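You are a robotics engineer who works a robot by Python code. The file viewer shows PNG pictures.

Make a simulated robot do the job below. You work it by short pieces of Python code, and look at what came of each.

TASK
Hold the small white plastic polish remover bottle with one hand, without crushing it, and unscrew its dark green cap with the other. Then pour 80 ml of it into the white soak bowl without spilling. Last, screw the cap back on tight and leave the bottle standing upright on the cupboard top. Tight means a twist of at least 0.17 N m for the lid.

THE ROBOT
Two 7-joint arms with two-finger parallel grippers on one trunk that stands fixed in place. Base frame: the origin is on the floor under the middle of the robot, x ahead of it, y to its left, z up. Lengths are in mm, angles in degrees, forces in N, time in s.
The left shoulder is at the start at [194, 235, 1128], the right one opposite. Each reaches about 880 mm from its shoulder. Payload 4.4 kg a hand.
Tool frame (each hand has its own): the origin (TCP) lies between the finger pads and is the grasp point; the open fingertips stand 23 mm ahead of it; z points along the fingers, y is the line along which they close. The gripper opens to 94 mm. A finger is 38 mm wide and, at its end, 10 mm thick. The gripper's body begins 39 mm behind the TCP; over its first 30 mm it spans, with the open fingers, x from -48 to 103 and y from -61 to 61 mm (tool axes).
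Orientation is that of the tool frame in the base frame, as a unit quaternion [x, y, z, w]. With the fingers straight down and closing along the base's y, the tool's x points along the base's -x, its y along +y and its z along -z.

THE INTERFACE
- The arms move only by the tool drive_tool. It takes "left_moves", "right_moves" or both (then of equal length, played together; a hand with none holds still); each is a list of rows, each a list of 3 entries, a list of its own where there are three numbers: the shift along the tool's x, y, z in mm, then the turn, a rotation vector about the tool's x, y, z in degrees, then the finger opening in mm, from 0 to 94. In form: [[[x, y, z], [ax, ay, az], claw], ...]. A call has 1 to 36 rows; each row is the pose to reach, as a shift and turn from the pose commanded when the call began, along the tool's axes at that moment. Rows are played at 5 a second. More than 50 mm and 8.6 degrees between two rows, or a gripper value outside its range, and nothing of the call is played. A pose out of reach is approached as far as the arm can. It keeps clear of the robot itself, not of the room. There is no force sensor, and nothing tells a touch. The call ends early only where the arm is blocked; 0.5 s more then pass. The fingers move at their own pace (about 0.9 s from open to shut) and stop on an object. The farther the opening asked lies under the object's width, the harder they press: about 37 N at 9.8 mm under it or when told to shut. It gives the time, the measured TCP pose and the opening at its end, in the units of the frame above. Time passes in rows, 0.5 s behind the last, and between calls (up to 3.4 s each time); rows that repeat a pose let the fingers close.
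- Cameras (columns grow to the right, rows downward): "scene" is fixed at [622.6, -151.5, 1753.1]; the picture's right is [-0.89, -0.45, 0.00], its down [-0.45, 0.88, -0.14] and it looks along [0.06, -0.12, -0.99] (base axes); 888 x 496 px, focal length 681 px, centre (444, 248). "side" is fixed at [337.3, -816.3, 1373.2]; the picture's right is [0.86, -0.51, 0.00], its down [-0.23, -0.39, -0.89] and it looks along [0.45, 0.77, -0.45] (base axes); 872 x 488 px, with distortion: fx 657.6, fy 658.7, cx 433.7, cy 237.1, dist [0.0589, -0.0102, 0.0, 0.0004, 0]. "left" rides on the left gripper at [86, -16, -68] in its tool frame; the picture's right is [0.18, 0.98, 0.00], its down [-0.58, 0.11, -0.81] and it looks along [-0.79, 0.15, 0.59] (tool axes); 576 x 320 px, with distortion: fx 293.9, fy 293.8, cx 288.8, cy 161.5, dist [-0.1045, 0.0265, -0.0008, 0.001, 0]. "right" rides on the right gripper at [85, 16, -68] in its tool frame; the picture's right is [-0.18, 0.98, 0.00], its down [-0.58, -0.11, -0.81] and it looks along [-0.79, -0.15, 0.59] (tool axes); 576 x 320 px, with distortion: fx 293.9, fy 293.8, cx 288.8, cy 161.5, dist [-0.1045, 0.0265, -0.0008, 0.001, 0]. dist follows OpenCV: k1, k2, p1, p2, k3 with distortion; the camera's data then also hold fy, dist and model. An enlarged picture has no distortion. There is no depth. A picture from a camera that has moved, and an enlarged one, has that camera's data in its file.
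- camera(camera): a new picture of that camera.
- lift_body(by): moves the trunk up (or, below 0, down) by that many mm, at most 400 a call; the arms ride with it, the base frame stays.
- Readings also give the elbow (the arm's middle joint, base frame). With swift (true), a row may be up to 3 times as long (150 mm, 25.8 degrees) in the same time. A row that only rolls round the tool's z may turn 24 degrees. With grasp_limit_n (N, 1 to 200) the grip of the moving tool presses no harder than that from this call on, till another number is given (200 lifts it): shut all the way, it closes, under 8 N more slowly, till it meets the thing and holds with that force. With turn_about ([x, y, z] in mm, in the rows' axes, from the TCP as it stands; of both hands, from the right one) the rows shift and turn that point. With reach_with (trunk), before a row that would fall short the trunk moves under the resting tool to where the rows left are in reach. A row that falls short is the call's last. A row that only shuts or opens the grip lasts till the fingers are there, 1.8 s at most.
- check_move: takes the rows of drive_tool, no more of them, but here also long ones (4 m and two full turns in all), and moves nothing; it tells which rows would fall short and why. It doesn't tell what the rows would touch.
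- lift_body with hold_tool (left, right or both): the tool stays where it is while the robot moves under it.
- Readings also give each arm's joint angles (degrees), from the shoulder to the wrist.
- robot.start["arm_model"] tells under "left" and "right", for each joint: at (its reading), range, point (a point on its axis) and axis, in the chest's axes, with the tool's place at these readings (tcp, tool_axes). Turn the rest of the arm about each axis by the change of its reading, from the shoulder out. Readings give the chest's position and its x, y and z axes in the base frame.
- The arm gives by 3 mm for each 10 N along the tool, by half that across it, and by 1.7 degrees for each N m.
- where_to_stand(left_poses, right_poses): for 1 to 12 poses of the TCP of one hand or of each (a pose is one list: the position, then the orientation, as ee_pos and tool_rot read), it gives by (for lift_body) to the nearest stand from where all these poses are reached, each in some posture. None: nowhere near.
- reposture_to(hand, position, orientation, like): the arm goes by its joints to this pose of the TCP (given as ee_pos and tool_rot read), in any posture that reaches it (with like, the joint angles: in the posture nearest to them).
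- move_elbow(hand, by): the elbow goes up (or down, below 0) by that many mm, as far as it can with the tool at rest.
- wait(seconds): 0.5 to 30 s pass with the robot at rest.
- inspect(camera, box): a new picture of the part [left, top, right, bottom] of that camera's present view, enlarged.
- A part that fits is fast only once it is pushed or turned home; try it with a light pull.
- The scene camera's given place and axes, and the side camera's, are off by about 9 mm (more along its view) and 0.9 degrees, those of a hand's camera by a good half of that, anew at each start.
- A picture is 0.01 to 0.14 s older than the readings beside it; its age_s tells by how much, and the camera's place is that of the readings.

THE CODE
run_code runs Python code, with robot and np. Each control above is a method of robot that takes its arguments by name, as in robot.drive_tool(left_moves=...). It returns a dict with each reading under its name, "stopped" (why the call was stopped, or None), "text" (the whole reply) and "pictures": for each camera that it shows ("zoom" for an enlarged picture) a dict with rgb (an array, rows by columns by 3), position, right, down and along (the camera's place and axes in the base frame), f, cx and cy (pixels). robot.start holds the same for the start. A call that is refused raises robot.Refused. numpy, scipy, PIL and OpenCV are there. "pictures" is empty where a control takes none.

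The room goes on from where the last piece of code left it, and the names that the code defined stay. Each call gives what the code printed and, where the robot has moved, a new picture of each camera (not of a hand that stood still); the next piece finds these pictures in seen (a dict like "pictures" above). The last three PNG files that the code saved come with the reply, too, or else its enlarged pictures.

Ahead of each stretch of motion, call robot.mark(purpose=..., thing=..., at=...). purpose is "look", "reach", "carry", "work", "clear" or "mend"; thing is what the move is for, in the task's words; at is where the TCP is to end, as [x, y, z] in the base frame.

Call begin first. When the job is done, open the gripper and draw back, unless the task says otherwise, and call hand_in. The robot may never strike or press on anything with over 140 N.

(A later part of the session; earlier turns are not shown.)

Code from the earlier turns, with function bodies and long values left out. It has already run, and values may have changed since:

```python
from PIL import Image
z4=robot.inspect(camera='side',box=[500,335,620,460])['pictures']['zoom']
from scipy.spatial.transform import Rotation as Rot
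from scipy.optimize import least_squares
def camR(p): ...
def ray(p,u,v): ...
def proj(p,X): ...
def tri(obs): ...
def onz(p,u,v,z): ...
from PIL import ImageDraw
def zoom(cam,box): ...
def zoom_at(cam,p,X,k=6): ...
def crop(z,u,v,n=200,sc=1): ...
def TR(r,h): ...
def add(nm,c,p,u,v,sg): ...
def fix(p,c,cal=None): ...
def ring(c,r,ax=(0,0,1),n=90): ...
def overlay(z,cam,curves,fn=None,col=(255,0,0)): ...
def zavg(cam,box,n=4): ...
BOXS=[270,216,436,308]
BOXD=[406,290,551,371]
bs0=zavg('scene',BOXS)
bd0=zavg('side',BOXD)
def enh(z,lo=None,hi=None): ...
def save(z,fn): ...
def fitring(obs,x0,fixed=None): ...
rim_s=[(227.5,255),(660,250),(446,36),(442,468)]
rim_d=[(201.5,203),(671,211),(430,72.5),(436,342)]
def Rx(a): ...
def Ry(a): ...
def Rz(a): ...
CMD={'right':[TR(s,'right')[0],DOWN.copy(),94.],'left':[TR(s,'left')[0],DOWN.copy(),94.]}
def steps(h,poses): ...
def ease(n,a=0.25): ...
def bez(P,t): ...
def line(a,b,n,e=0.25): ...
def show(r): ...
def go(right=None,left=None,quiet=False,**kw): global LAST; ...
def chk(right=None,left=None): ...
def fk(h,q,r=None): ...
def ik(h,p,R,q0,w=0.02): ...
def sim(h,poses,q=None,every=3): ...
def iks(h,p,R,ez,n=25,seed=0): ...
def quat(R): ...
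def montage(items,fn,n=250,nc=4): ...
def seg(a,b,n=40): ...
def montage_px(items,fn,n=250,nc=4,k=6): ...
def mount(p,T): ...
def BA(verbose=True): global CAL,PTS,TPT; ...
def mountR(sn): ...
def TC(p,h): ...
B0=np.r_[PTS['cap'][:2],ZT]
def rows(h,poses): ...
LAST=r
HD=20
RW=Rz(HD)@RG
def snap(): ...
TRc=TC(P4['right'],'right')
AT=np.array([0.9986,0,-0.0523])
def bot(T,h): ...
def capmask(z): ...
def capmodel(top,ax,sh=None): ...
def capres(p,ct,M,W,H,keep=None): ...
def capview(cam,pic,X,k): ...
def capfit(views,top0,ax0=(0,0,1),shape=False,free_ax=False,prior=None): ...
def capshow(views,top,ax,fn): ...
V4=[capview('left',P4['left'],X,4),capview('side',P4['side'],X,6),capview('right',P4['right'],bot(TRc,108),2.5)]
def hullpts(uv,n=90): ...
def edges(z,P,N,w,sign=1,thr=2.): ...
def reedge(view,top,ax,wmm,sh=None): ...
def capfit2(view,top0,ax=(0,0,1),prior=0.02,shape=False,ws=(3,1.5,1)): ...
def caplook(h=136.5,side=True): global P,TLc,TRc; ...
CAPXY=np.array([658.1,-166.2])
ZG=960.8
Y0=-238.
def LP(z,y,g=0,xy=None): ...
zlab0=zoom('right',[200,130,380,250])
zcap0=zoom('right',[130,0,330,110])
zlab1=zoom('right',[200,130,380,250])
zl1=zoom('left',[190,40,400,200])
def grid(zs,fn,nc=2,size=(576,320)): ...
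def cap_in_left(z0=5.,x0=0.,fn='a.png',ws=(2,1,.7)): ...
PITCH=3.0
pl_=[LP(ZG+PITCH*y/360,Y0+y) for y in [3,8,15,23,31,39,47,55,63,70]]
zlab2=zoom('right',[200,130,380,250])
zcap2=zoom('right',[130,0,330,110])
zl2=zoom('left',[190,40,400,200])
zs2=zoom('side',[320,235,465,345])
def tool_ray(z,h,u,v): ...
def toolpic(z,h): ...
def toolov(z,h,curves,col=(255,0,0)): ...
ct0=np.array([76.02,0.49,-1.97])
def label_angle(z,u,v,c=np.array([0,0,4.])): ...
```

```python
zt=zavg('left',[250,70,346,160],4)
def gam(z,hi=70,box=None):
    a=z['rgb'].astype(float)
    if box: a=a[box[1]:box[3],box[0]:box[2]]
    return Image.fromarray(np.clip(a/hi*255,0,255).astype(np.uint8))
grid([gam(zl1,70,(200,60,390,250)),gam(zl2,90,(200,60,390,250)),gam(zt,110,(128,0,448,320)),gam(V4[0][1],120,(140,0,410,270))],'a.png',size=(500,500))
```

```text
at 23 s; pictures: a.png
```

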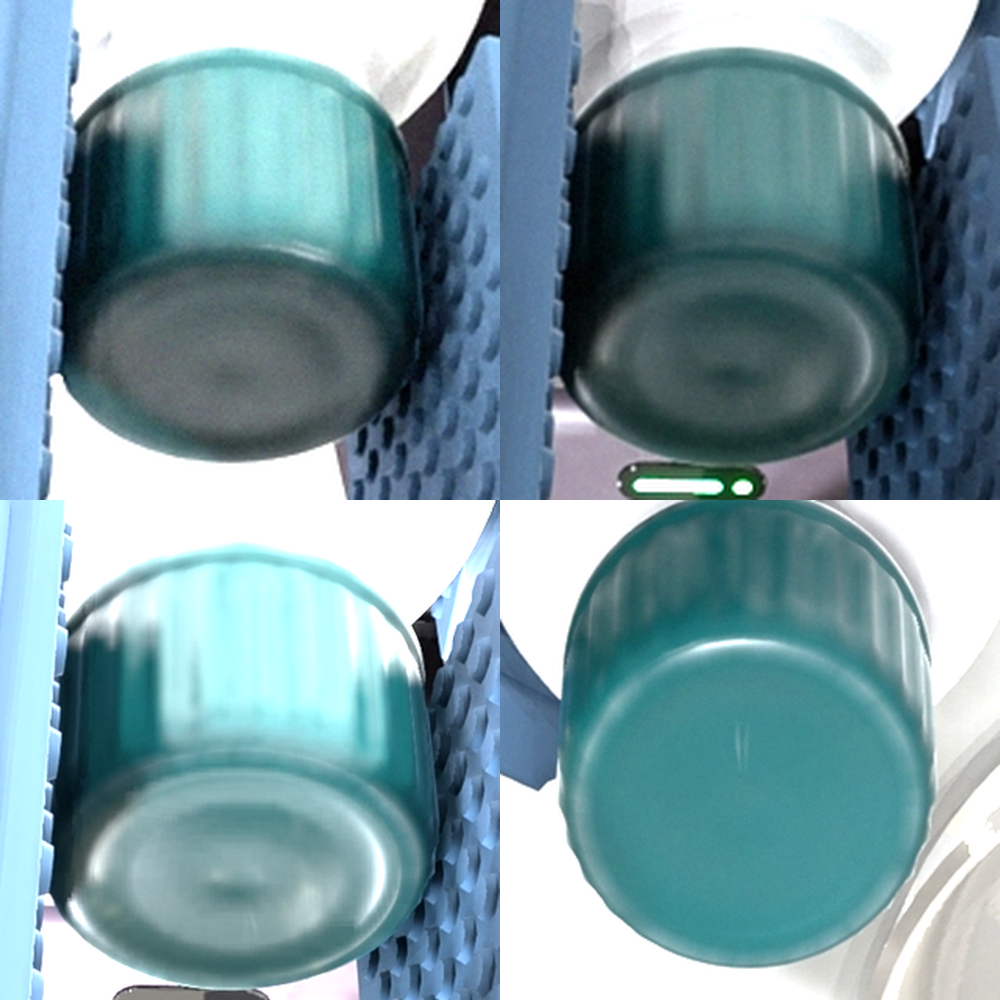

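```python
XY2=CAPXY+[-1.3,0.0]
ys=70+ease(17,0.15)*250
pl_=[LP(ZG+PITCH*y/360,Y0+y,xy=CAPXY+(XY2-CAPXY)*min(1,(i+1)/5)) for i,y in enumerate(ys)]
print(steps('left',pl_));chk(left=pl_)
r=go(left=pl_)
caplook()
zlab3=zoom('right',[200,130,380,250]);zcap3=zoom('right',[130,0,330,110]);zl3=zoom('left',[190,40,400,200]);zs3=zoom('side',[320,235,465,345])
print(cap_in_left(fn='b.png'))
grid([zlab3,zcap3,zl3,zs3],'a.png')
```

```text
(np.float64(0.29404696284380105), np.float64(16.481385729058964))
every row is in reach
t 26.5 stopped None
right [ 656.  -166.   880.3] dp [0.7  0.71 0.3 ] drot [0.02 0.13 0.2 ] gap 45.4 q [45.5, 59.3, -43.7, 124.9, -32.9, -44.3, -93.5] el [332.0, -521.3, 909.0]
left [ 656.4 -164.8  962.6] dp [-0.4   1.4  -0.87] drot [-0.08  0.09  0.13] gap 26.8 q [129.2, 21.0, -93.6, 74.6, 107.4, -75.9, 159.7] el [558.2, 158.6, 1198.1]
chest [146.1, 0.3, 1116.7]
r [ 655.6  -164.72  880.5 ] [0.3  1.99 0.5 ] l [ 657.6  -163.17  963.83] [0.8  3.03 0.36]
[0.85 0.14 4.71]
at 27 s; pictures: scene, left, side, b.png, a.png
```

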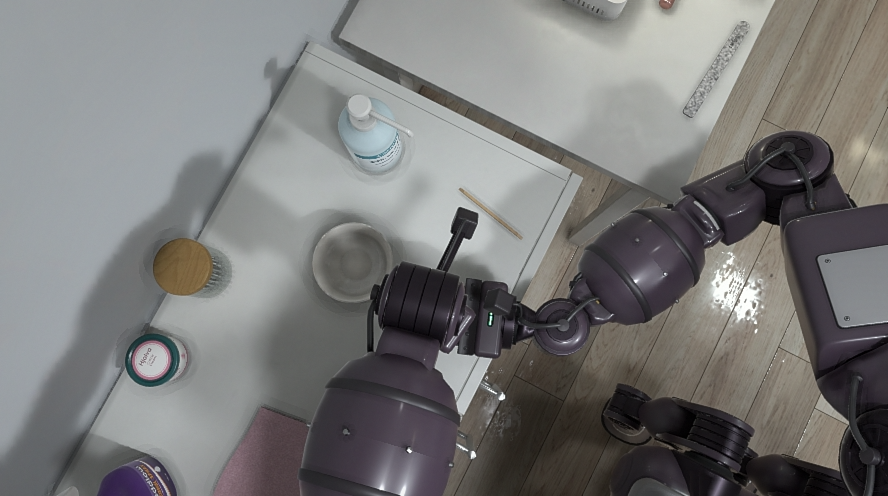

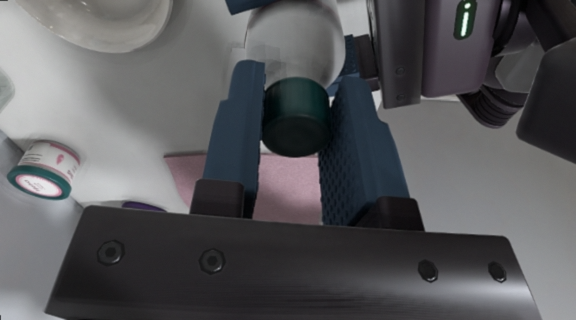

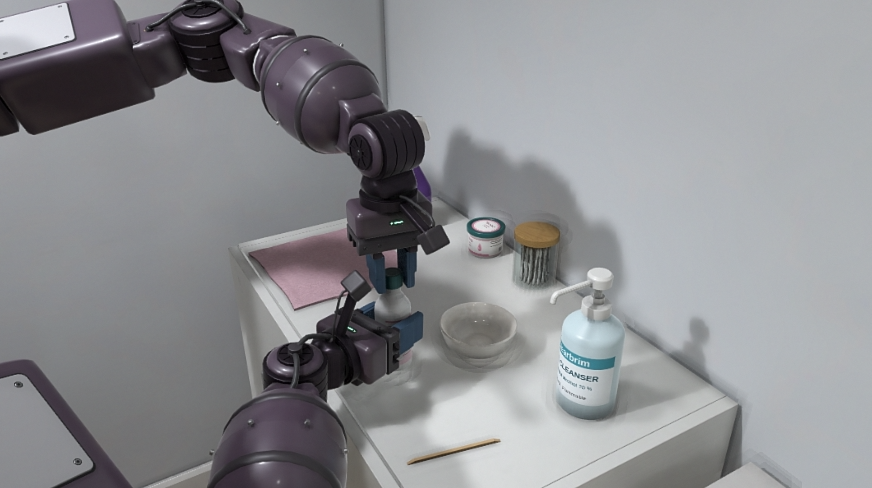

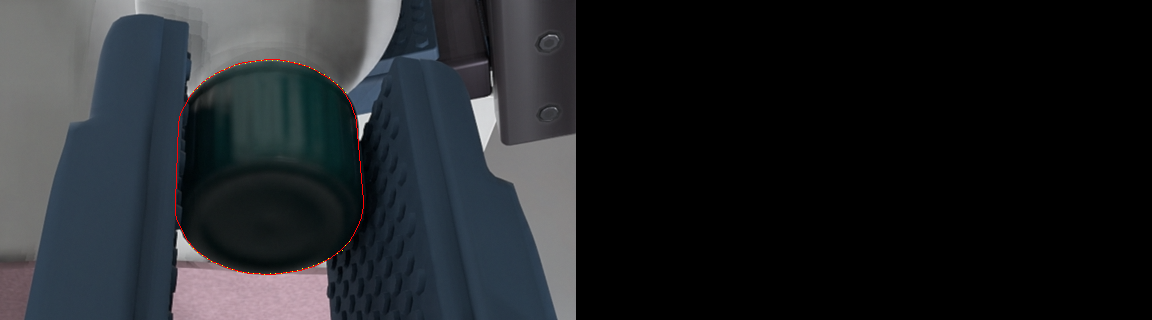

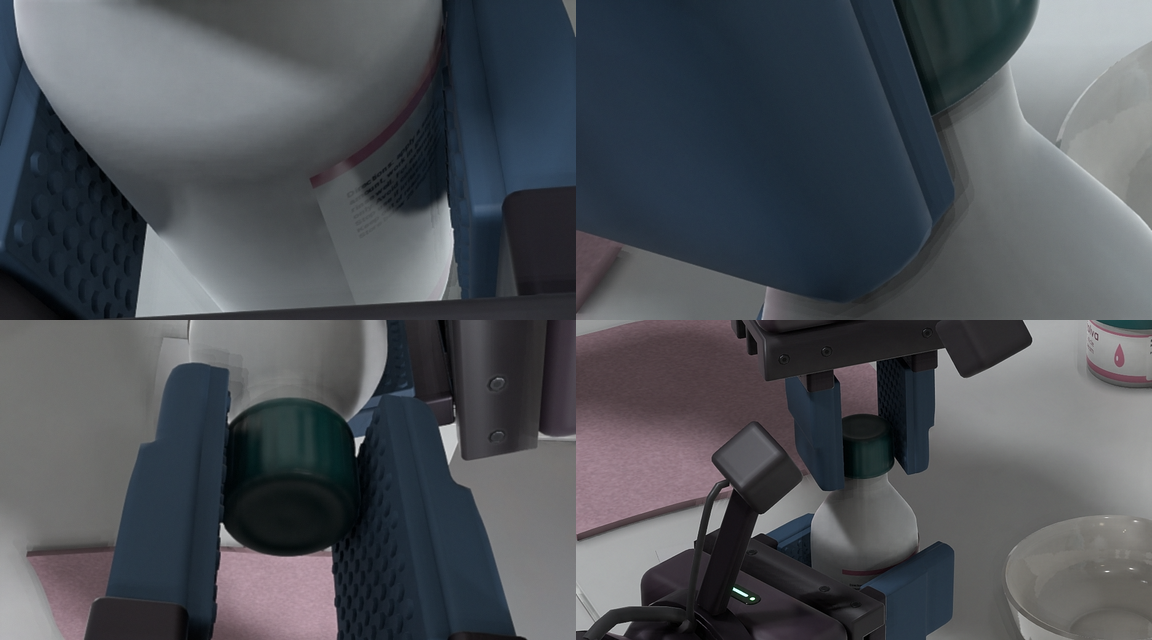

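```python
Z1=CMD['left'][0][2];Y1=Y0+320
zsn3=zoom('side',[340,250,450,320]);zcap3b=zoom('right',[200,0,360,90])
r=go(left=[LP(Z1+1.5,Y1,xy=XY2),LP(Z1+3,Y1,xy=XY2)])
caplook()
zsn4=zoom('side',[340,250,450,320]);zcap4b=zoom('right',[200,0,360,90])
grid([zcap3b,zcap4b,zsn3,zsn4],'a.png')
```

```text
t 27.2 stopped None
right [ 655.8 -166.   880.1] dp [0.5  0.71 0.1 ] drot [0.02 0.13 0.2 ] gap 45.4 q [45.5, 59.3, -43.7, 124.9, -32.9, -44.3, -93.5] el [332.0, -521.3, 909.0]
left [ 657.7 -164.6  965.9] dp [ 0.9   1.6  -0.57] drot [-0.15  0.17 -0.03] gap 26.8 q [129.3, 21.2, -93.4, 74.6, 107.4, -76.1, 159.5] el [555.5, 158.9, 1200.6]
chest [146.1, 0.3, 1116.7]
r [ 655.43 -164.66  880.3 ] [0.13 2.05 0.3 ] l [ 657.19 -163.93  967.72] [0.39 2.27 1.26]
at 27 s; pictures: scene, side, a.png
```

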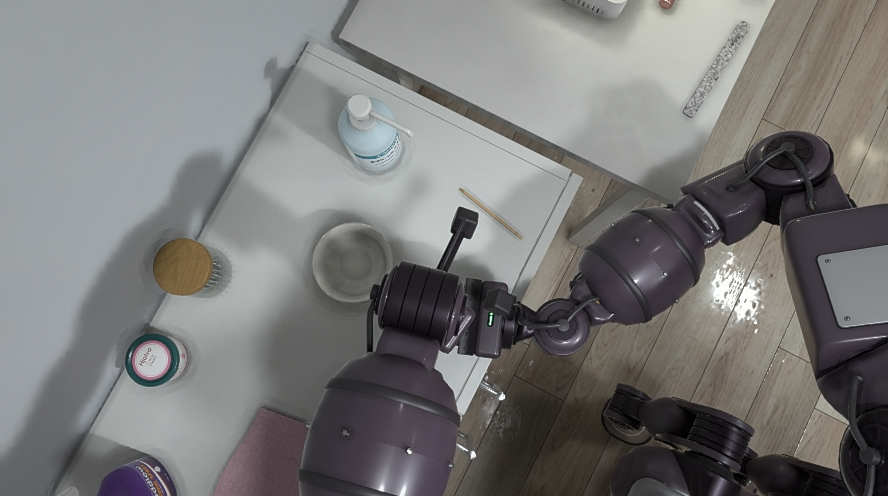

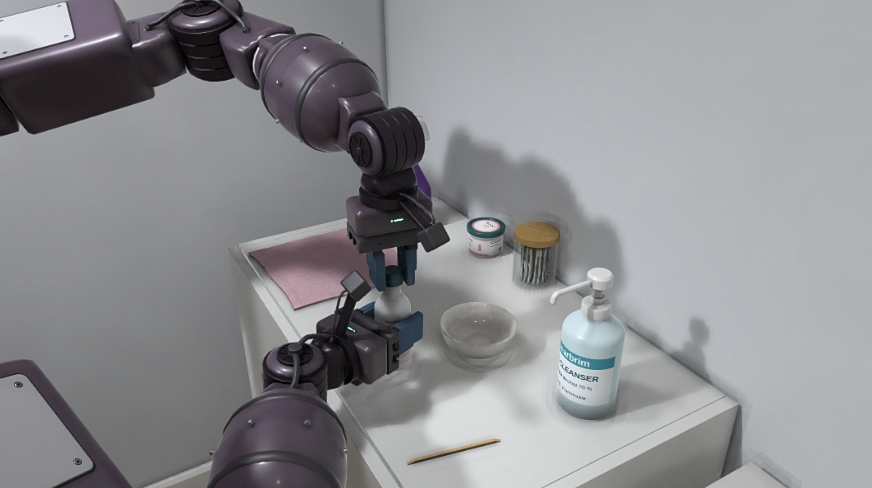

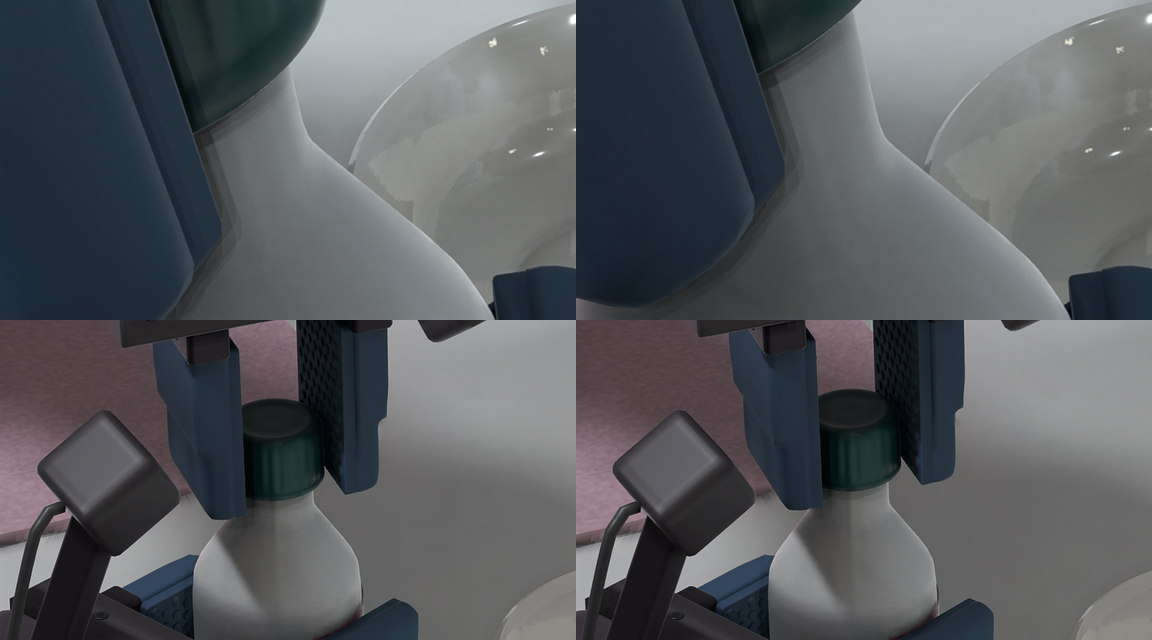

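```python
xo,_=fitring([(fix(bs0,'scene'),rim_s),(fix(bd0,'side'),rim_d)],[783,-185,845,54]);print(xo)
xi,_=fitring([(fix(bs0,'scene'),[(234,255),(652,250),(446,43),(442,460)]),(fix(bd0,'side'),[(211,203),(662,211),(430,77),(436,332)])],[783,-185,845,54]);print(xi)
xb,_=fitring([(fix(bs0,'scene'),[(376,262),(550,262),(463,178),(463,352)]),(fix(bd0,'side'),[(338,308),(430,264),(522,310),(380,273),(490,279)])],[783,-185,808,22]);print(xb)
BW=xo[:2].copy();ZR=xo[2];OFF=np.array([1.,1.7,-0.3])
BT=np.array([-62.3,0,6.]);LIPH=134.;RN=10.
def box(x,y,z,st=4):
    g=np.stack(np.meshgrid(*[np.linspace(a,b,max(2,int((b-a)/st)+1)) for a,b in(x,y,z)]),-1).reshape(-1,3);return g
bprof=[(0,20),(4,24)]+[(h,24) for h in range(10,96,5)]+[(100,23),(105,20),(110,15.5),(116,11.3),(125,11),(134,11)]
CLOUD={'bottle':np.vstack([ring(BT+AT*h,r,AT,40) for h,r in bprof]),
'hand':np.vstack([box((-28,28),(-56,56),(-95,-39)),box((-48,-28),(-20,20),(-95,-50)),box((-19,19),(23,45),(-39,5)),box((-19,19),(23,34),(5,23)),box((-19,19),(-45,-23),(-39,5)),box((-19,19),(-34,-23),(5,23)),box((80,122),(-2,38),(-105,-62)),box((28,90),(0,25),(-105,-80)),ring([0,0,-162],58)])}
def clear(poses):
    o={}
    for k,C in CLOUD.items():
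        a=b=1e9
        for p,R,g in poses:
            X=p+OFF+C@R.T;a=min(a,X[:,2].min()-800);rr=np.linalg.norm(X[:,:2]-BW,axis=1)
            b=min(b,np.hypot(rr-54,np.maximum(0,X[:,2]-ZR)).min()-1)
        o[k]=(round(a,1),round(b,1))
    return o
hv=np.array([np.cos(np.radians(HD)),np.sin(np.radians(HD)),0]);pd=np.array([hv[1],-hv[0],0])
def pourR(th): return Rot.from_rotvec(hv*np.radians(th)).as_matrix()@RW
def lipz(th): return np.interp(th,[30,40,50,60,70,80,90,100],[931,922,911,900,889,878,870,866])
def PP(th,back=14,dz=0):
    R=pourR(th);L=np.r_[BW-back*pd[:2],lipz(th)+dz]-OFF
    return (L-R@(BT+AT*LIPH+[0,RN,0]),R,0)
for th in range(40,101,10): print(th,PP(th)[0],clear([PP(th)]))
a=CMD['right'];e=PP(40)
tr=ease(12,0.3)
pr_=[tuple(a)]*3+[(bez([a[0],a[0]+[20,45,12],e[0]+[-25,0,8],e[0]],t),pourR(40*t**2),0) for t in tr]
b=CMD['left'];PARK=np.array([620,-10,1075.])
pl_=[(bez([b[0],b[0]+[0,0,110],b[0]+[0,0,110],PARK],t),b[1],0) for t in ease(15,0.25)]
print(clear(pr_),steps('right',pr_),steps('left',pl_));print(np.array([p[0]-b[0] for p in pl_[:6]]))
chk(right=pr_+[PP(t) for t in range(45,101,5)],left=pl_+[pl_[-1]]*12)
q=sim('right',pr_+[PP(t) for t in range(45,101,5)],every=4)
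```

```text
[ 785.18 -175.15  841.4    55.03]
[ 785.27 -175.11  842.02   52.93]
[ 785.05 -175.04  806.51   22.87]
40 [ 758.49 -114.27  873.98] {'bottle': (np.float64(12.9), np.float64(6.4)), 'hand': (np.float64(17.8), np.float64(-1.0))}
50 [ 755.9  -107.15  873.02] {'bottle': (np.float64(16.7), np.float64(12.7)), 'hand': (np.float64(13.2), np.float64(-1.0))}
60 [ 753.94 -101.78  873.23] {'bottle': (np.float64(22.9), np.float64(15.8)), 'hand': (np.float64(11.5), np.float64(-0.9))}
70 [752.68 -98.31 874.25] {'bottle': (np.float64(31.4), np.float64(16.1)), 'hand': (np.float64(12.5), np.float64(-0.5))}
80 [752.15 -96.87 875.74] {'bottle': (np.float64(41.7), np.float64(14.2)), 'hand': (np.float64(15.8), np.float64(4.7))}
90 [752.38 -97.48 880.3 ] {'bottle': (np.float64(56.0), np.float64(13.7)), 'hand': (np.float64(22.0), np.float64(5.3))}
100 [ 753.34 -100.13  888.56] {'bottle': (np.float64(59.0), np.float64(16.6)), 'hand': (np.float64(27.4), np.float64(5.0))}
{'bottle': (np.float64(12.6), np.float64(6.4)), 'hand': (np.float64(17.8), np.float64(-1.0))} (np.float64(14.290385524255479), np.float64(6.518786781349029)) (np.float64(26.681291043377414), np.float64(0.0))
[[-0.    0.    7.43]
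 [-0.01  0.05 20.88]
 [-0.09  0.38 38.59]
 [-0.37  1.56 56.87]
 [-0.96  4.08 71.7 ]
 [-1.99  8.44 83.46]]
every row is in reach
0 [ 655.3  -166.71  880.  ] [ 45.  59. -44. 125. -33. -44. -93.] 0.0 el [ 331. -523.  907.]
4 [ 661.66 -155.33  882.75] [ 47.  58. -45. 124. -32. -45. -94.] 0.0 el [ 342. -514.  903.]
8 [ 705.02 -123.61  884.49] [ 52.  51. -44. 117. -28. -43. -90.] 0.0 el [ 373. -476.  883.]
12 [ 750.89 -114.48  876.2 ] [ 52.  43. -37. 107. -24. -34. -77.] 0.0 el [ 377. -438.  852.]
16 [ 755.9  -107.15  873.02] [ 50.  38. -32. 105. -21. -30. -68.] 0.0 el [ 366. -414.  828.]
20 [752.68 -98.31 874.25] [ 47.  32. -26. 105. -16. -28. -60.] 0.0 el [ 350. -387.  804.]
24 [752.38 -97.48 880.3 ] [ 45.  27. -21. 106. -10. -26. -51.] 0.0 el [ 337. -363.  787.]
26 [ 753.34 -100.13  888.56] [ 44.  25. -19. 106.  -6. -26. -47.] 0.0 el [ 334. -354.  782.]
at 27 s; pictures: scene, side
```

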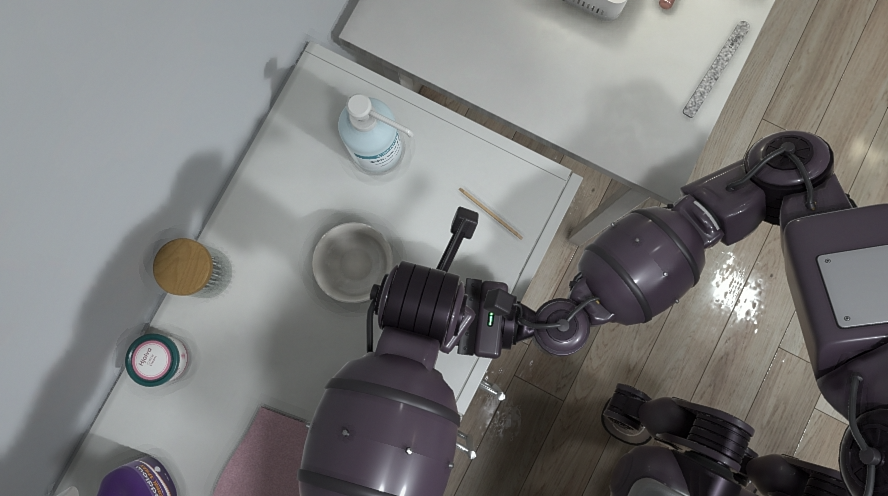

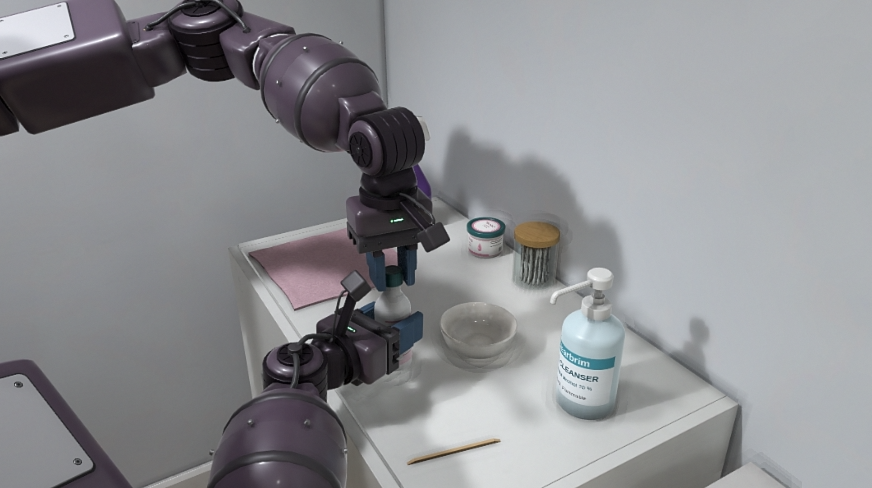

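```python
PHI=22
pa=np.radians(HD-90+PHI);pd=np.array([np.cos(pa),np.sin(pa),0]);hv=np.cross([0,0,1.],pd)
LD=RW.T@pd
def PP(th,back=14,dz=0,lz=None):
    R=pourR(th);L=np.r_[BW-back*pd[:2],(lipz(th) if lz is None else lz)+dz]-OFF
    return (L-R@(BT+AT*LIPH+RN*LD),R,0)
for th in range(40,101,10):
    for lz in range(850,960,1):
        c=clear([PP(th,lz=lz)])
        if min(c['bottle']+c['hand'])>=9: break
    print(th,lz,PP(th,lz=lz)[0],c)
def armclear(h,poses,q=None):
    q=np.array(LAST[h+'_joint angles']) if q is None else q;out=[]
    for p,R,g in poses:
        q,e=ik(h,p,R,q);pt=fk(h,q)[2];w=pt[5];ax=pt[3]-w;ax/=np.linalg.norm(ax);m=1e9
        for d,r in [(0,58),(50,32),(70,50),(90,62),(110,65),(130,67),(170,64),(200,50),(280,55)]:
            X=ring(w+ax*d,r,ax,36);m=min(m,np.hypot(np.maximum(0,545-X[:,0]),np.maximum(0,X[:,2]-800)).min())
        out.append(round(m))
    return out,q.round(0),pt[3].round(0)
```

```text
40 941 [ 736.54 -127.73  893.64] {'bottle': (np.float64(31.9), np.float64(18.5)), 'hand': (np.float64(49.8), np.float64(9.2))}
50 929 [ 731.55 -122.2   891.81] {'bottle': (np.float64(34.7), np.float64(26.5)), 'hand': (np.float64(46.0), np.float64(9.4))}
60 913 [ 727.82 -118.06  887.11] {'bottle': (np.float64(35.9), np.float64(27.1)), 'hand': (np.float64(39.8), np.float64(9.3))}
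70 901 [ 725.47 -115.44  887.22] {'bottle': (np.float64(43.4), np.float64(27.4)), 'hand': (np.float64(39.7), np.float64(9.1))}
80 890 [ 724.55 -114.42  888.75] {'bottle': (np.float64(53.7), np.float64(26.0)), 'hand': (np.float64(42.5), np.float64(9.5))}
90 866 [ 725.11 -115.04  877.32] {'bottle': (np.float64(52.0), np.float64(9.7)), 'hand': (np.float64(33.1), np.float64(12.2))}
100 859 [ 727.11 -117.27  882.57] {'bottle': (np.float64(52.0), np.float64(9.6)), 'hand': (np.float64(35.7), np.float64(15.9))}
at 27 s; pictures: none, as the robot has not moved
```

```python
def setphi(ph):
    global PHI,pd,hv,LD
    PHI=ph;pa=np.radians(HD-90+PHI);pd=np.array([np.cos(pa),np.sin(pa),0]);hv=np.cross([0,0,1.],pd);LD=RW.T@pd
for ph in (10,16,24):
    setphi(ph)
    for back in (15,20,24):
        o=[]
        for th in (45,55,65,75,85):
            for lz in range(856,960,2):
                c=clear([PP(th,back,lz=lz)])
                if min(c['bottle']+c['hand'])>=8: break
            o.append(lz)
        print(ph,back,o)
    a=CMD['right'];ps=line(a,PP(45,20,lz=925),8)+[PP(t,20,lz=z) for t,z in zip((55,65,75,85),o[1:])]
    print(armclear('right',ps))
```

```text
10 15 [940, 922, 908, 898, 868]
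10 20 [938, 920, 906, 894, 868]
10 24 [934, 916, 904, 874, 866]
([41, 39, 39, 42, 41, 37, 33, 31, 32, 30, 16, 17], array([ 49.,  40., -30., 109.,   8., -30., -58.]), array([ 365., -431.,  838.]))
16 15 [938, 922, 908, 898, 868]
16 20 [936, 918, 906, 890, 868]
16 24 [932, 916, 904, 874, 866]
([42, 42, 44, 48, 50, 48, 46, 46, 48, 48, 35, 37], array([ 53.,  48., -35., 110.,  21., -30., -61.]), array([ 382., -462.,  877.]))
24 15 [936, 918, 904, 894, 868]
24 20 [932, 914, 902, 874, 868]
24 24 [928, 912, 900, 874, 866]
([43, 45, 50, 57, 62, 63, 65, 65, 68, 71, 63, 69], array([ 60.,  57., -43., 111.,  39., -30., -69.]), array([ 403., -492.,  933.]))
at 27 s; pictures: none, as the robot has not moved
```

```python
setphi(22);BACK=20
def lipz(th): return np.interp(th,[30,40,45,55,65,75,85,100],[952,940,933,917,904,892,880,872])
def lip(pose): return pose[0]+OFF+pose[1]@(BT+AT*LIPH+RN*LD)
a=CMD['right'];e=PP(40,BACK)
tr=ease(12,0.3)
pr_=[tuple(a)]*3+[(bez([a[0],a[0]+[25,20,22],e[0]+[0,-10,10],e[0]],t),pourR(40*t**1.8),0) for t in tr]
for p,t in zip(pr_[3:],tr): print(round(40*t**1.8),np.linalg.norm(lip(p)[:2]-BW).round(),lip(p)[2].round(),end=' | ')
b=CMD['left'];PARK=np.array([620,-10,1075.])
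pl_=[(bez([b[0],b[0]+[0,0,110],b[0]+[0,0,110],PARK],t),b[1],0) for t in ease(15,0.25)]
print(clear(pr_),steps('right',pr_),steps('left',pl_),clear([PP(t,BACK) for t in range(40,96,3)]))
chk(right=pr_+[PP(t,BACK) for t in range(45,101,5)],left=pl_+[pl_[-1]]*12)
WORK_R=tuple(CMD['right']);WORK_L=tuple(CMD['left'])
robot.mark(purpose='carry',thing='open polish remover bottle to the soak bowl',at=[float(x) for x in e[0]])
r=go(right=pr_,left=pl_)
caplook()
```

```text
0 117.0 953.0 | 1 112.0 957.0 | 2 103.0 961.0 | 4 91.0 964.0 | 7 78.0 966.0 | 11 65.0 966.0 | 16 52.0 964.0 | 22 41.0 960.0 | 28 31.0 955.0 | 34 24.0 948.0 | 38 21.0 943.0 | 40 20.0 940.0 | {'bottle': (np.float64(17.2), np.float64(15.3)), 'hand': (np.float64(30.3), np.float64(7.6))} (np.float64(12.609840061138922), np.float64(6.187460896040457)) (np.float64(26.681291043377414), np.float64(0.0)) {'bottle': (np.float64(30.8), np.float64(20.6)), 'hand': (np.float64(36.5), np.float64(7.6))}
every row is in reach
t 30.7 stopped None
right [ 733.3 -122.6  893.4] dp [0.78 0.67 0.76] drot [-0.1   0.19  0.05] gap 45.4 q [58.6, 53.7, -42.4, 113.7, 4.2, -40.5, -82.9] el [400.6, -480.6, 918.8]
left [ 620.7   -8.4 1074.5] dp [ 0.7  1.6 -0.5] drot [-0.15  0.17 -0.03] gap 26.8 q [134.8, 48.4, -89.8, 102.1, 111.7, -81.2, 161.3] el [529.2, 324.6, 1277.9]
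chest [145.2, 0.7, 1118.1]
r [ 733.32 -121.66  893.6 ] [0.8  1.62 0.96] l [ 620.09   -6.68 1074.19] [ 0.09  3.32 -0.81]
at 31 s; pictures: scene, right, left, side
```

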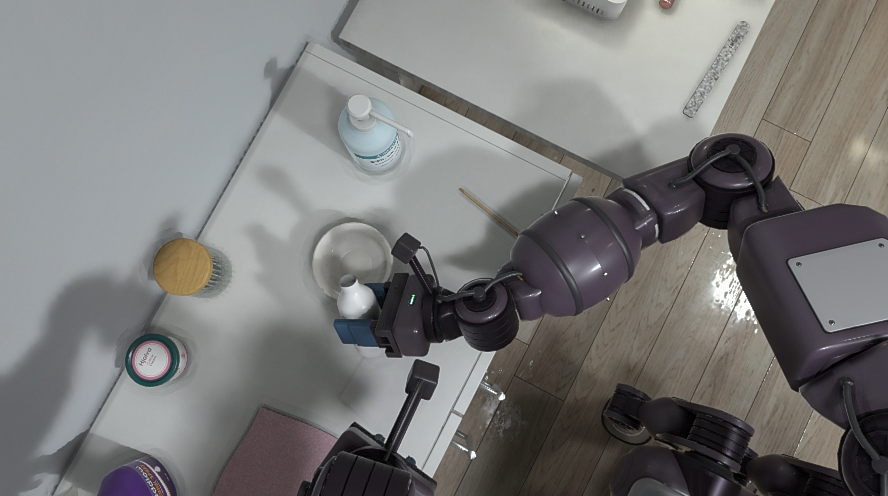

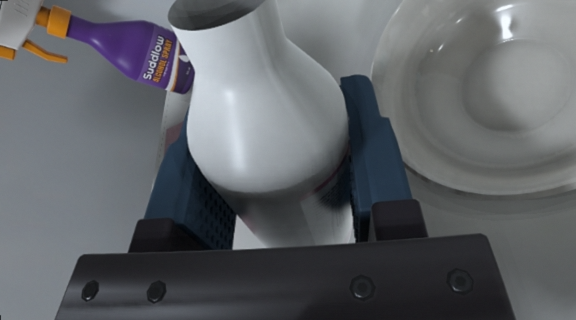

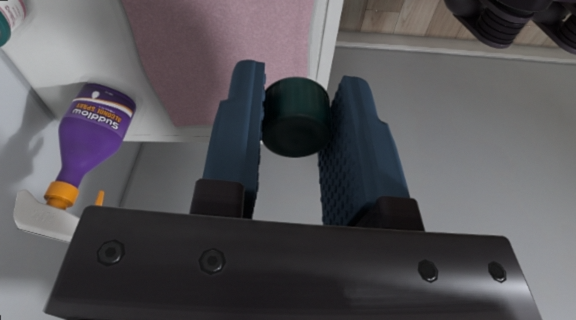

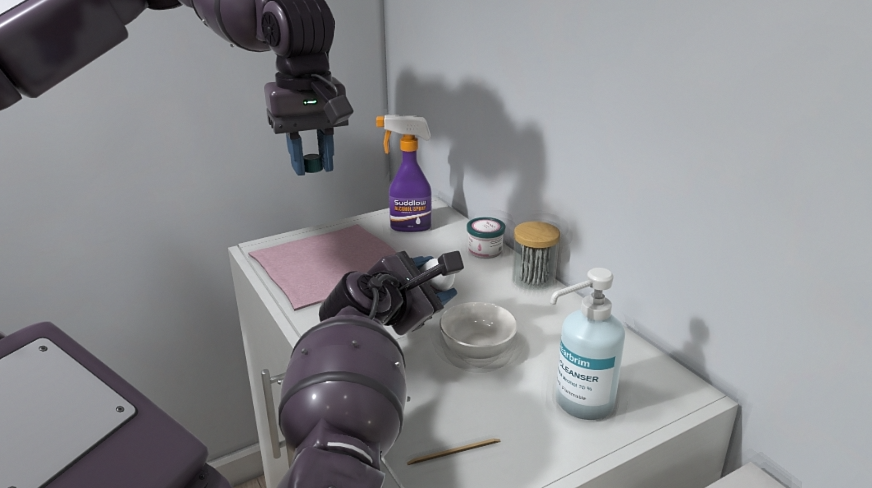

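```python
zm1=zoom('right',[130,0,330,110]);zm2=zoom('scene',[310,255,420,365]);zm3=zoom('right',[110,0,430,260])
bp=[(0,20),(4,24),(60,24),(92,24),(100,23),(105,20),(110,15.5),(116,11.3),(128,11)]
cur=[ring(BT+AT*h,r,AT) for h,r in bp]
a=toolov(zm1,'right',cur);b=toolov(zm3,'right',cur)
a.resize((1152,640),Image.LANCZOS).save('a.png');b.resize((1152,640),Image.LANCZOS).save('b.png')
overlay(zm2,'scene',[TRc[0]+c@TRc[1].T for c in cur]+[ring(xo[:3],xo[3])],'c.png')
```

```text
at 31 s; pictures: a.png, b.png, c.png
```

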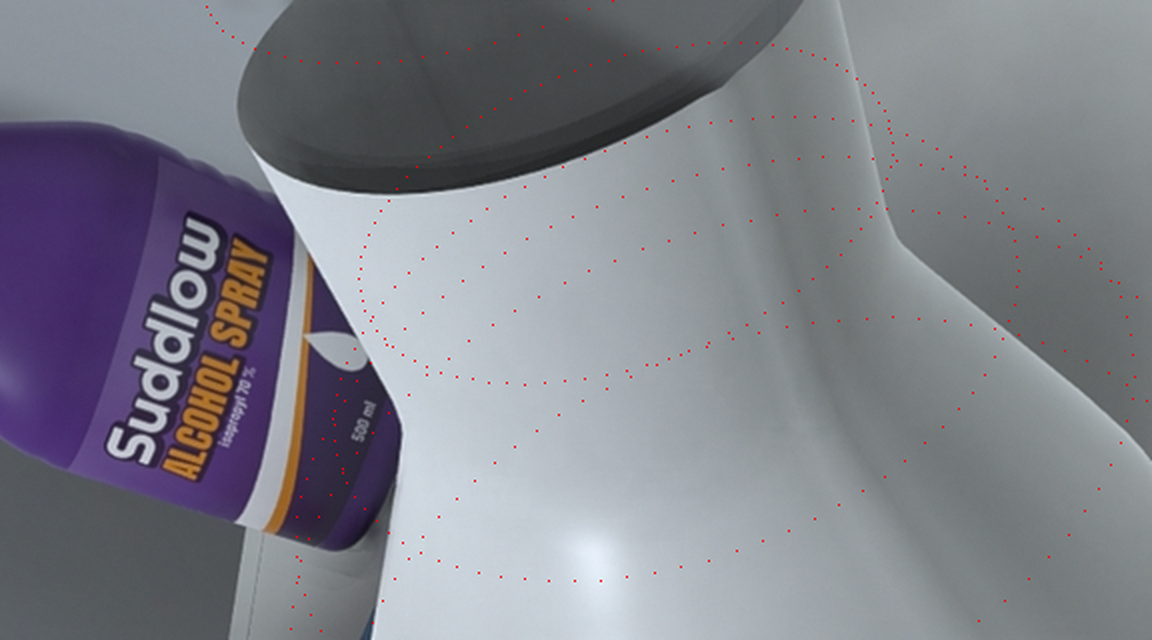

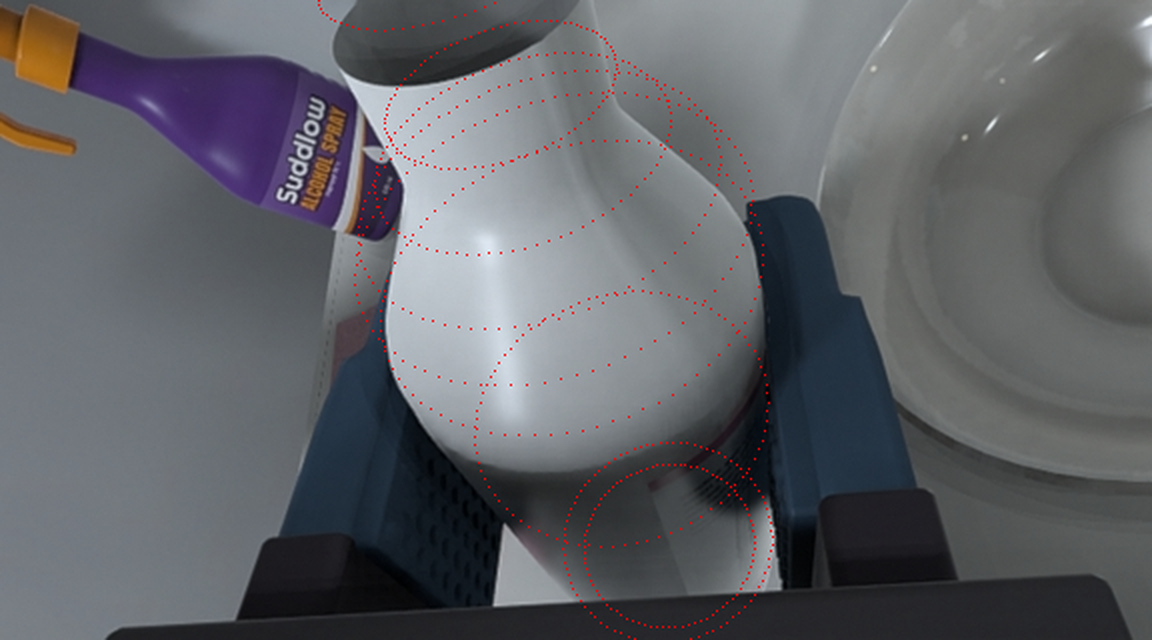

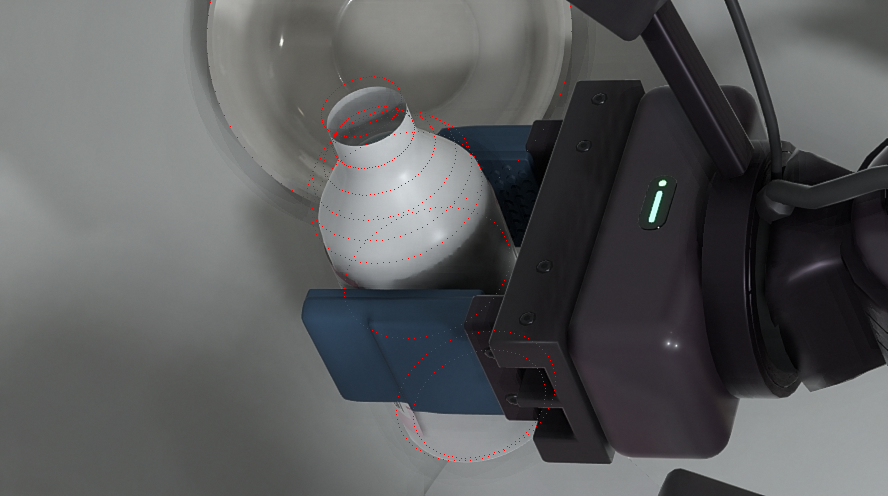

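```python
h2=lambda L:[((u+.5)/2-.5,(v+.5)/2-.5) for u,v in L]
mouthR=h2([(237,100),(255,152),(300,182),(390,195),(500,180),(600,147),(720,90),(803,0),(293,0)])
mouthS=[(327,130),(333,108),(375,87),(408,103),(390,130),(350,146)]
silR=[tool_ray(zm1,'right',*p) for p in h2([(300,240),(350,330),(400,420),(398,490),(378,600),(838,0),(865,115),(887,215),(900,242),(1000,322),(1100,408),(1150,460)])]
silR+=[tool_ray(zm3,'right',*p) for p in h2([(400,215),(390,280),(386,330),(392,375),(420,425),(465,475),(520,540),(560,595),(680,155),(730,200),(755,250),(764,300),(776,540)])]
def sray(z,u,v):
    o,d=ray(fix(z,'scene'),u,v);return TRc[1].T@(o-TRc[0]),TRc[1].T@d
silS=[sray(zm2,*p) for p in [(336,153),(326,180),(319,215),(325,250),(338,280),(413,125),(440,135),(470,158),(490,195),(510,240)]]
silD=[ray(fix(z4,'side'),*p) for p in [(376,112),(355,134),(336,157),(329,180),(322,260),(312,390),(462,124),(480,150),(493,178),(494,200),(482,330),(472,415)]]
HK=np.array([0,80,88,93,98,103,108,113,130.])
def unpack(x):
    ax=np.array([1,x[3]/57.3,x[4]/57.3]);ax/=np.linalg.norm(ax)
    rk=np.r_[x[5],x[5],x[6:11],x[11],x[11]];hk=HK.copy();hk[7]=x[12];return x[:3],ax,hk,rk,x[13]
def silres(o,d,b,ax,hk,rk):
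    t0=((b+ax*90)-o)@d;t=t0+np.linspace(-110,110,441);Q=o+t[:,None]*d-b;h=Q@ax;rr=np.linalg.norm(Q-np.outer(h,ax),axis=1)
    k=(h>0)&(h<126);return (rr-np.interp(h,hk,rk))[k].min()
def ringres(o,d,c,ax,r):
    t=((c-o)@ax)/(d@ax);return (np.linalg.norm(o+t*d-c)-r)*abs(d@ax)**.5
def resb(x):
    b,ax,hk,rk,H=unpack(x);so=x[14:17];B=B0+np.r_[x[17:19],0]
    r=[silres(o,d,b,ax,hk,rk)/.15 for o,d in silR]+[silres(o+so,d,b,ax,hk,rk)/.4 for o,d in silS]+[silres(o,d,B,np.array([0,0,1.]),hk,rk)/.35 for o,d in silD]
    r+=[ringres(*tool_ray(zm1,'right',*p),b+ax*H,ax,rk[-1])/.15 for p in mouthR]
    for p in mouthS:
        o,d=sray(zm2,*p);r.append(ringres(o+so,d,b+ax*H,ax,rk[-1])/.3)
    r+=list(so/1.)+list(x[17:19]/.7)+[(x[0]+62.5)/1.5,(x[1]-0)/.5]+list(np.diff(rk[1:8],2)/2.)
    return np.array(r)
x0=np.r_[BT,0,-3,24,23.8,23,21,18,14.5,10.7,113,124,0,0,0,0,0]
so=least_squares(resb,x0,loss='soft_l1',jac=lambda x:np.array([(resb(x+d)-resb(x-d))/0.1 for d in np.eye(len(x))*0.05]).T);xB=so.x
print(xB,so.cost);print(so.fun.round(1))
BT,AT,hk,rk,LIPH=unpack(xB);RN=rk[-1]-0.3
print('mouth in tool',BT+AT*LIPH,'tilt offset toward pour (deg)',np.degrees(np.arcsin((RW@AT)@pd)))
def vol_model(wall=0.8,floor=2.):
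    g=np.stack(np.meshgrid(np.arange(-24.5,25,.5),np.arange(-24.5,25,.5),np.arange(floor+.25,LIPH,.5)),-1).reshape(-1,3)
    ro=np.interp(g[:,2],np.r_[0,4,hk[1:]],np.r_[rk[0]-3,rk[0],rk[1:]])-wall;g=g[np.hypot(g[:,0],g[:,1])<ro]
    def V(th):
        t=np.radians(th);z=g[:,2]*np.cos(t)-g[:,0]*np.sin(t);return (z<LIPH*np.cos(t)-(rk[-1]-wall)*np.sin(t)).sum()*.125/1000
    return V
Vb=vol_model();Vb2=vol_model(1.5,3)
print([(t,round(Vb(t),1),round(Vb2(t),1)) for t in [0,40,45,50,55,60,65,70,73,76,79,82,85,88,90,93]])
```

```text
[-61.84   0.31   3.04  -0.26  -2.6   24.03  23.68  22.08  19.07  15.82  12.57  10.91 111.18 124.17  -0.23   0.25  -1.68   0.1   -0.13] 24.48728731237874
[ 0.1  0.4  0.3 -1.6 -1.  -0.1  0.1 -0.1 -0.5  0.3 -0.4 -0.6  0.3 -0.1  0.   2.7  1.  -2.2 -2.   4.5  0.9  1.7 -0.4 -0.9  0.8  0.1  0.9 -0.2  0.3  0.1 -0.1
  0.8 -1.  -1.4  0.5  1.1 -1.5 -0.1  0.2  0.1 -0.1  0.5 -0.2 -0.2 -1.3  0.5  0.5 -0.2 -0.4 -0.1  0.1 -0.1 -0.3  1.5 -0.   0.6 -0.4 -1.  -0.8  2.7 -2.9 -0.1
 -0.2  0.2 -1.7  0.1 -0.2  0.4  0.6 -0.6 -0.7 -0.1 -0.   0.8]
mouth in tool [62.2  -0.26 -2.59] tilt offset toward pour (deg) -0.09311348704119538
[(0, np.float64(171.6), np.float64(159.3)), (40, np.float64(168.9), np.float64(157.2)), (45, np.float64(167.8), np.float64(156.6)), (50, np.float64(165.8), np.float64(154.9)), (55, np.float64(162.4), np.float64(152.1)), (60, np.float64(157.7), np.float64(148.0)), (65, np.float64(150.7), np.float64(141.9)), (70, np.float64(139.9), np.float64(132.4)), (73, np.float64(130.4), np.float64(124.0)), (76, np.float64(116.8), np.float64(112.0)), (79, np.float64(100.4), np.float64(96.6)), (82, np.float64(83.0), np.float64(80.0)), (85, np.float64(65.3), np.float64(63.2)), (88, np.float64(48.2), np.float64(46.8)), (90, np.float64(36.7), np.float64(37.0)), (93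, np.float64(22.6), np.float64(22.1))]
at 31 s; pictures: none, as the robot has not moved
```

```python
CLOUD['bottle']=np.vstack([ring(BT+AT*h,np.interp(h,np.r_[0,4,hk[1:]],np.r_[21,24,rk[1:]]),AT,40) for h in list(range(0,124,4))+[124]])
for back in (18,22,26):
    o=[]
    for th in (45,55,65,70,75,80,85,90):
        for lz in range(856,960,1):
            c=clear([PP(th,back,lz=lz),PP(th,back,lz=lz+6),PP(th,back,lz=lz+12)])
            if min(c['bottle']+c['hand'])>=7: break
        o.append(lz)
    print(back,o)
print(lip(CMD['right']),np.linalg.norm(lip(CMD['right'])[:2]-BW))
zre0=zavg('right',[360,0,576,215],3);bs40=zavg('scene',BOXS,3);bd40=zavg('side',BOXD,3)
rings=[ring(xo[:3],xo[3]),ring(xi[:3],xi[3]),ring(xb[:3],xb[3])]
overlay(zre0,'right',rings).resize((1152,640),Image.LANCZOS).save('a.png')
```

```text
18 [931, 916, 903, 898, 894, 890, 884, 868]
22 [929, 913, 901, 897, 893, 887, 866, 862]
26 [926, 910, 900, 896, 890, 867, 864, 861]
[ 766.28 -156.88  933.21] 26.296653016416215
at 31 s; pictures: a.png
```

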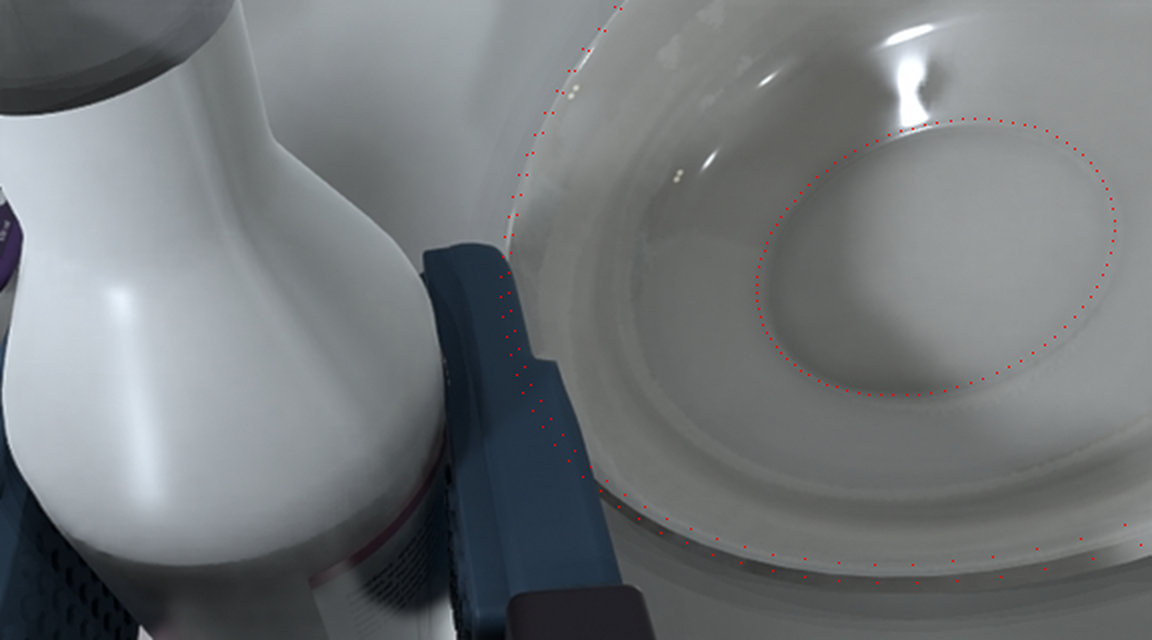

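```python
BACK=23
def lipz(th): return np.interp(th,[30,40,45,55,65,70,75,80,85,90,100],[948,934,929,913.5,902,897,893,888,881,875,872])
ths=[42,46,50,54,58,61,63.5,65.5,67,68]
pr_=[PP(t,26-3*min(1,(i+1)/5)) for i,t in enumerate(ths)]
print(clear(pr_),steps('right',pr_),armclear('right',pr_+[PP(t,BACK) for t in (75,80,85,90)]))
robot.mark(purpose='work',thing='pour polish remover into the soak bowl',at=[float(x) for x in PP(85,BACK)[0]])
r=go(right=pr_)
POUR={}
def pourlook(key,n=2):
    caplook();R=TRc[1];print('tilt',np.degrees(np.arccos((R@AT)[2])))
    d=dict(scene=zavg('scene',BOXS,n),side=zavg('side',[406,262,576,372],n),right=zavg('right',[330,0,576,200],n),T=TRc);POUR[key]=d
    save(d['scene'],'a.png');save(d['side'],'b.png');Image.fromarray(d['right']['rgb'].astype(np.uint8)).resize((1152,640),Image.LANCZOS).save('c.png')
pourlook(68)
```

```text
{'bottle': (np.float64(32.7), np.float64(24.9)), 'hand': (np.float64(38.0), np.float64(7.9))} (np.float64(3.035102717085716), np.float64(4.000000000000012)) ([67, 68, 67, 67, 68, 68, 69, 69, 70, 70, 73, 74, 74, 74], array([ 59.,  56., -41., 110.,  42., -29., -67.]), array([ 402., -490.,  932.]))
t 33.0 stopped None
right [ 728.5 -113.9  887. ] dp [1.53 0.49 1.18] drot [-0.27 -0.44 -0.07] gap 45.4 q [58.4, 53.8, -40.2, 112.3, 23.2, -35.8, -73.1] el [402.6, -483.1, 923.6]
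left [ 620.7   -8.9 1074.7] dp [ 0.7  1.1 -0.3] drot [-0.15  0.17 -0.03] gap 26.8 q [134.8, 48.3, -89.8, 102.0, 111.7, -81.2, 161.3] el [529.2, 324.6, 1277.9]
chest [145.1, 0.7, 1118.1]
r [ 727.93 -112.68  886.26] [0.96 1.71 0.44] l [ 619.87   -6.88 1074.41] [-0.13  3.12 -0.59]
tilt 67.80567514866794
at 34 s; pictures: scene, right, side, a.png, b.png, c.png
```

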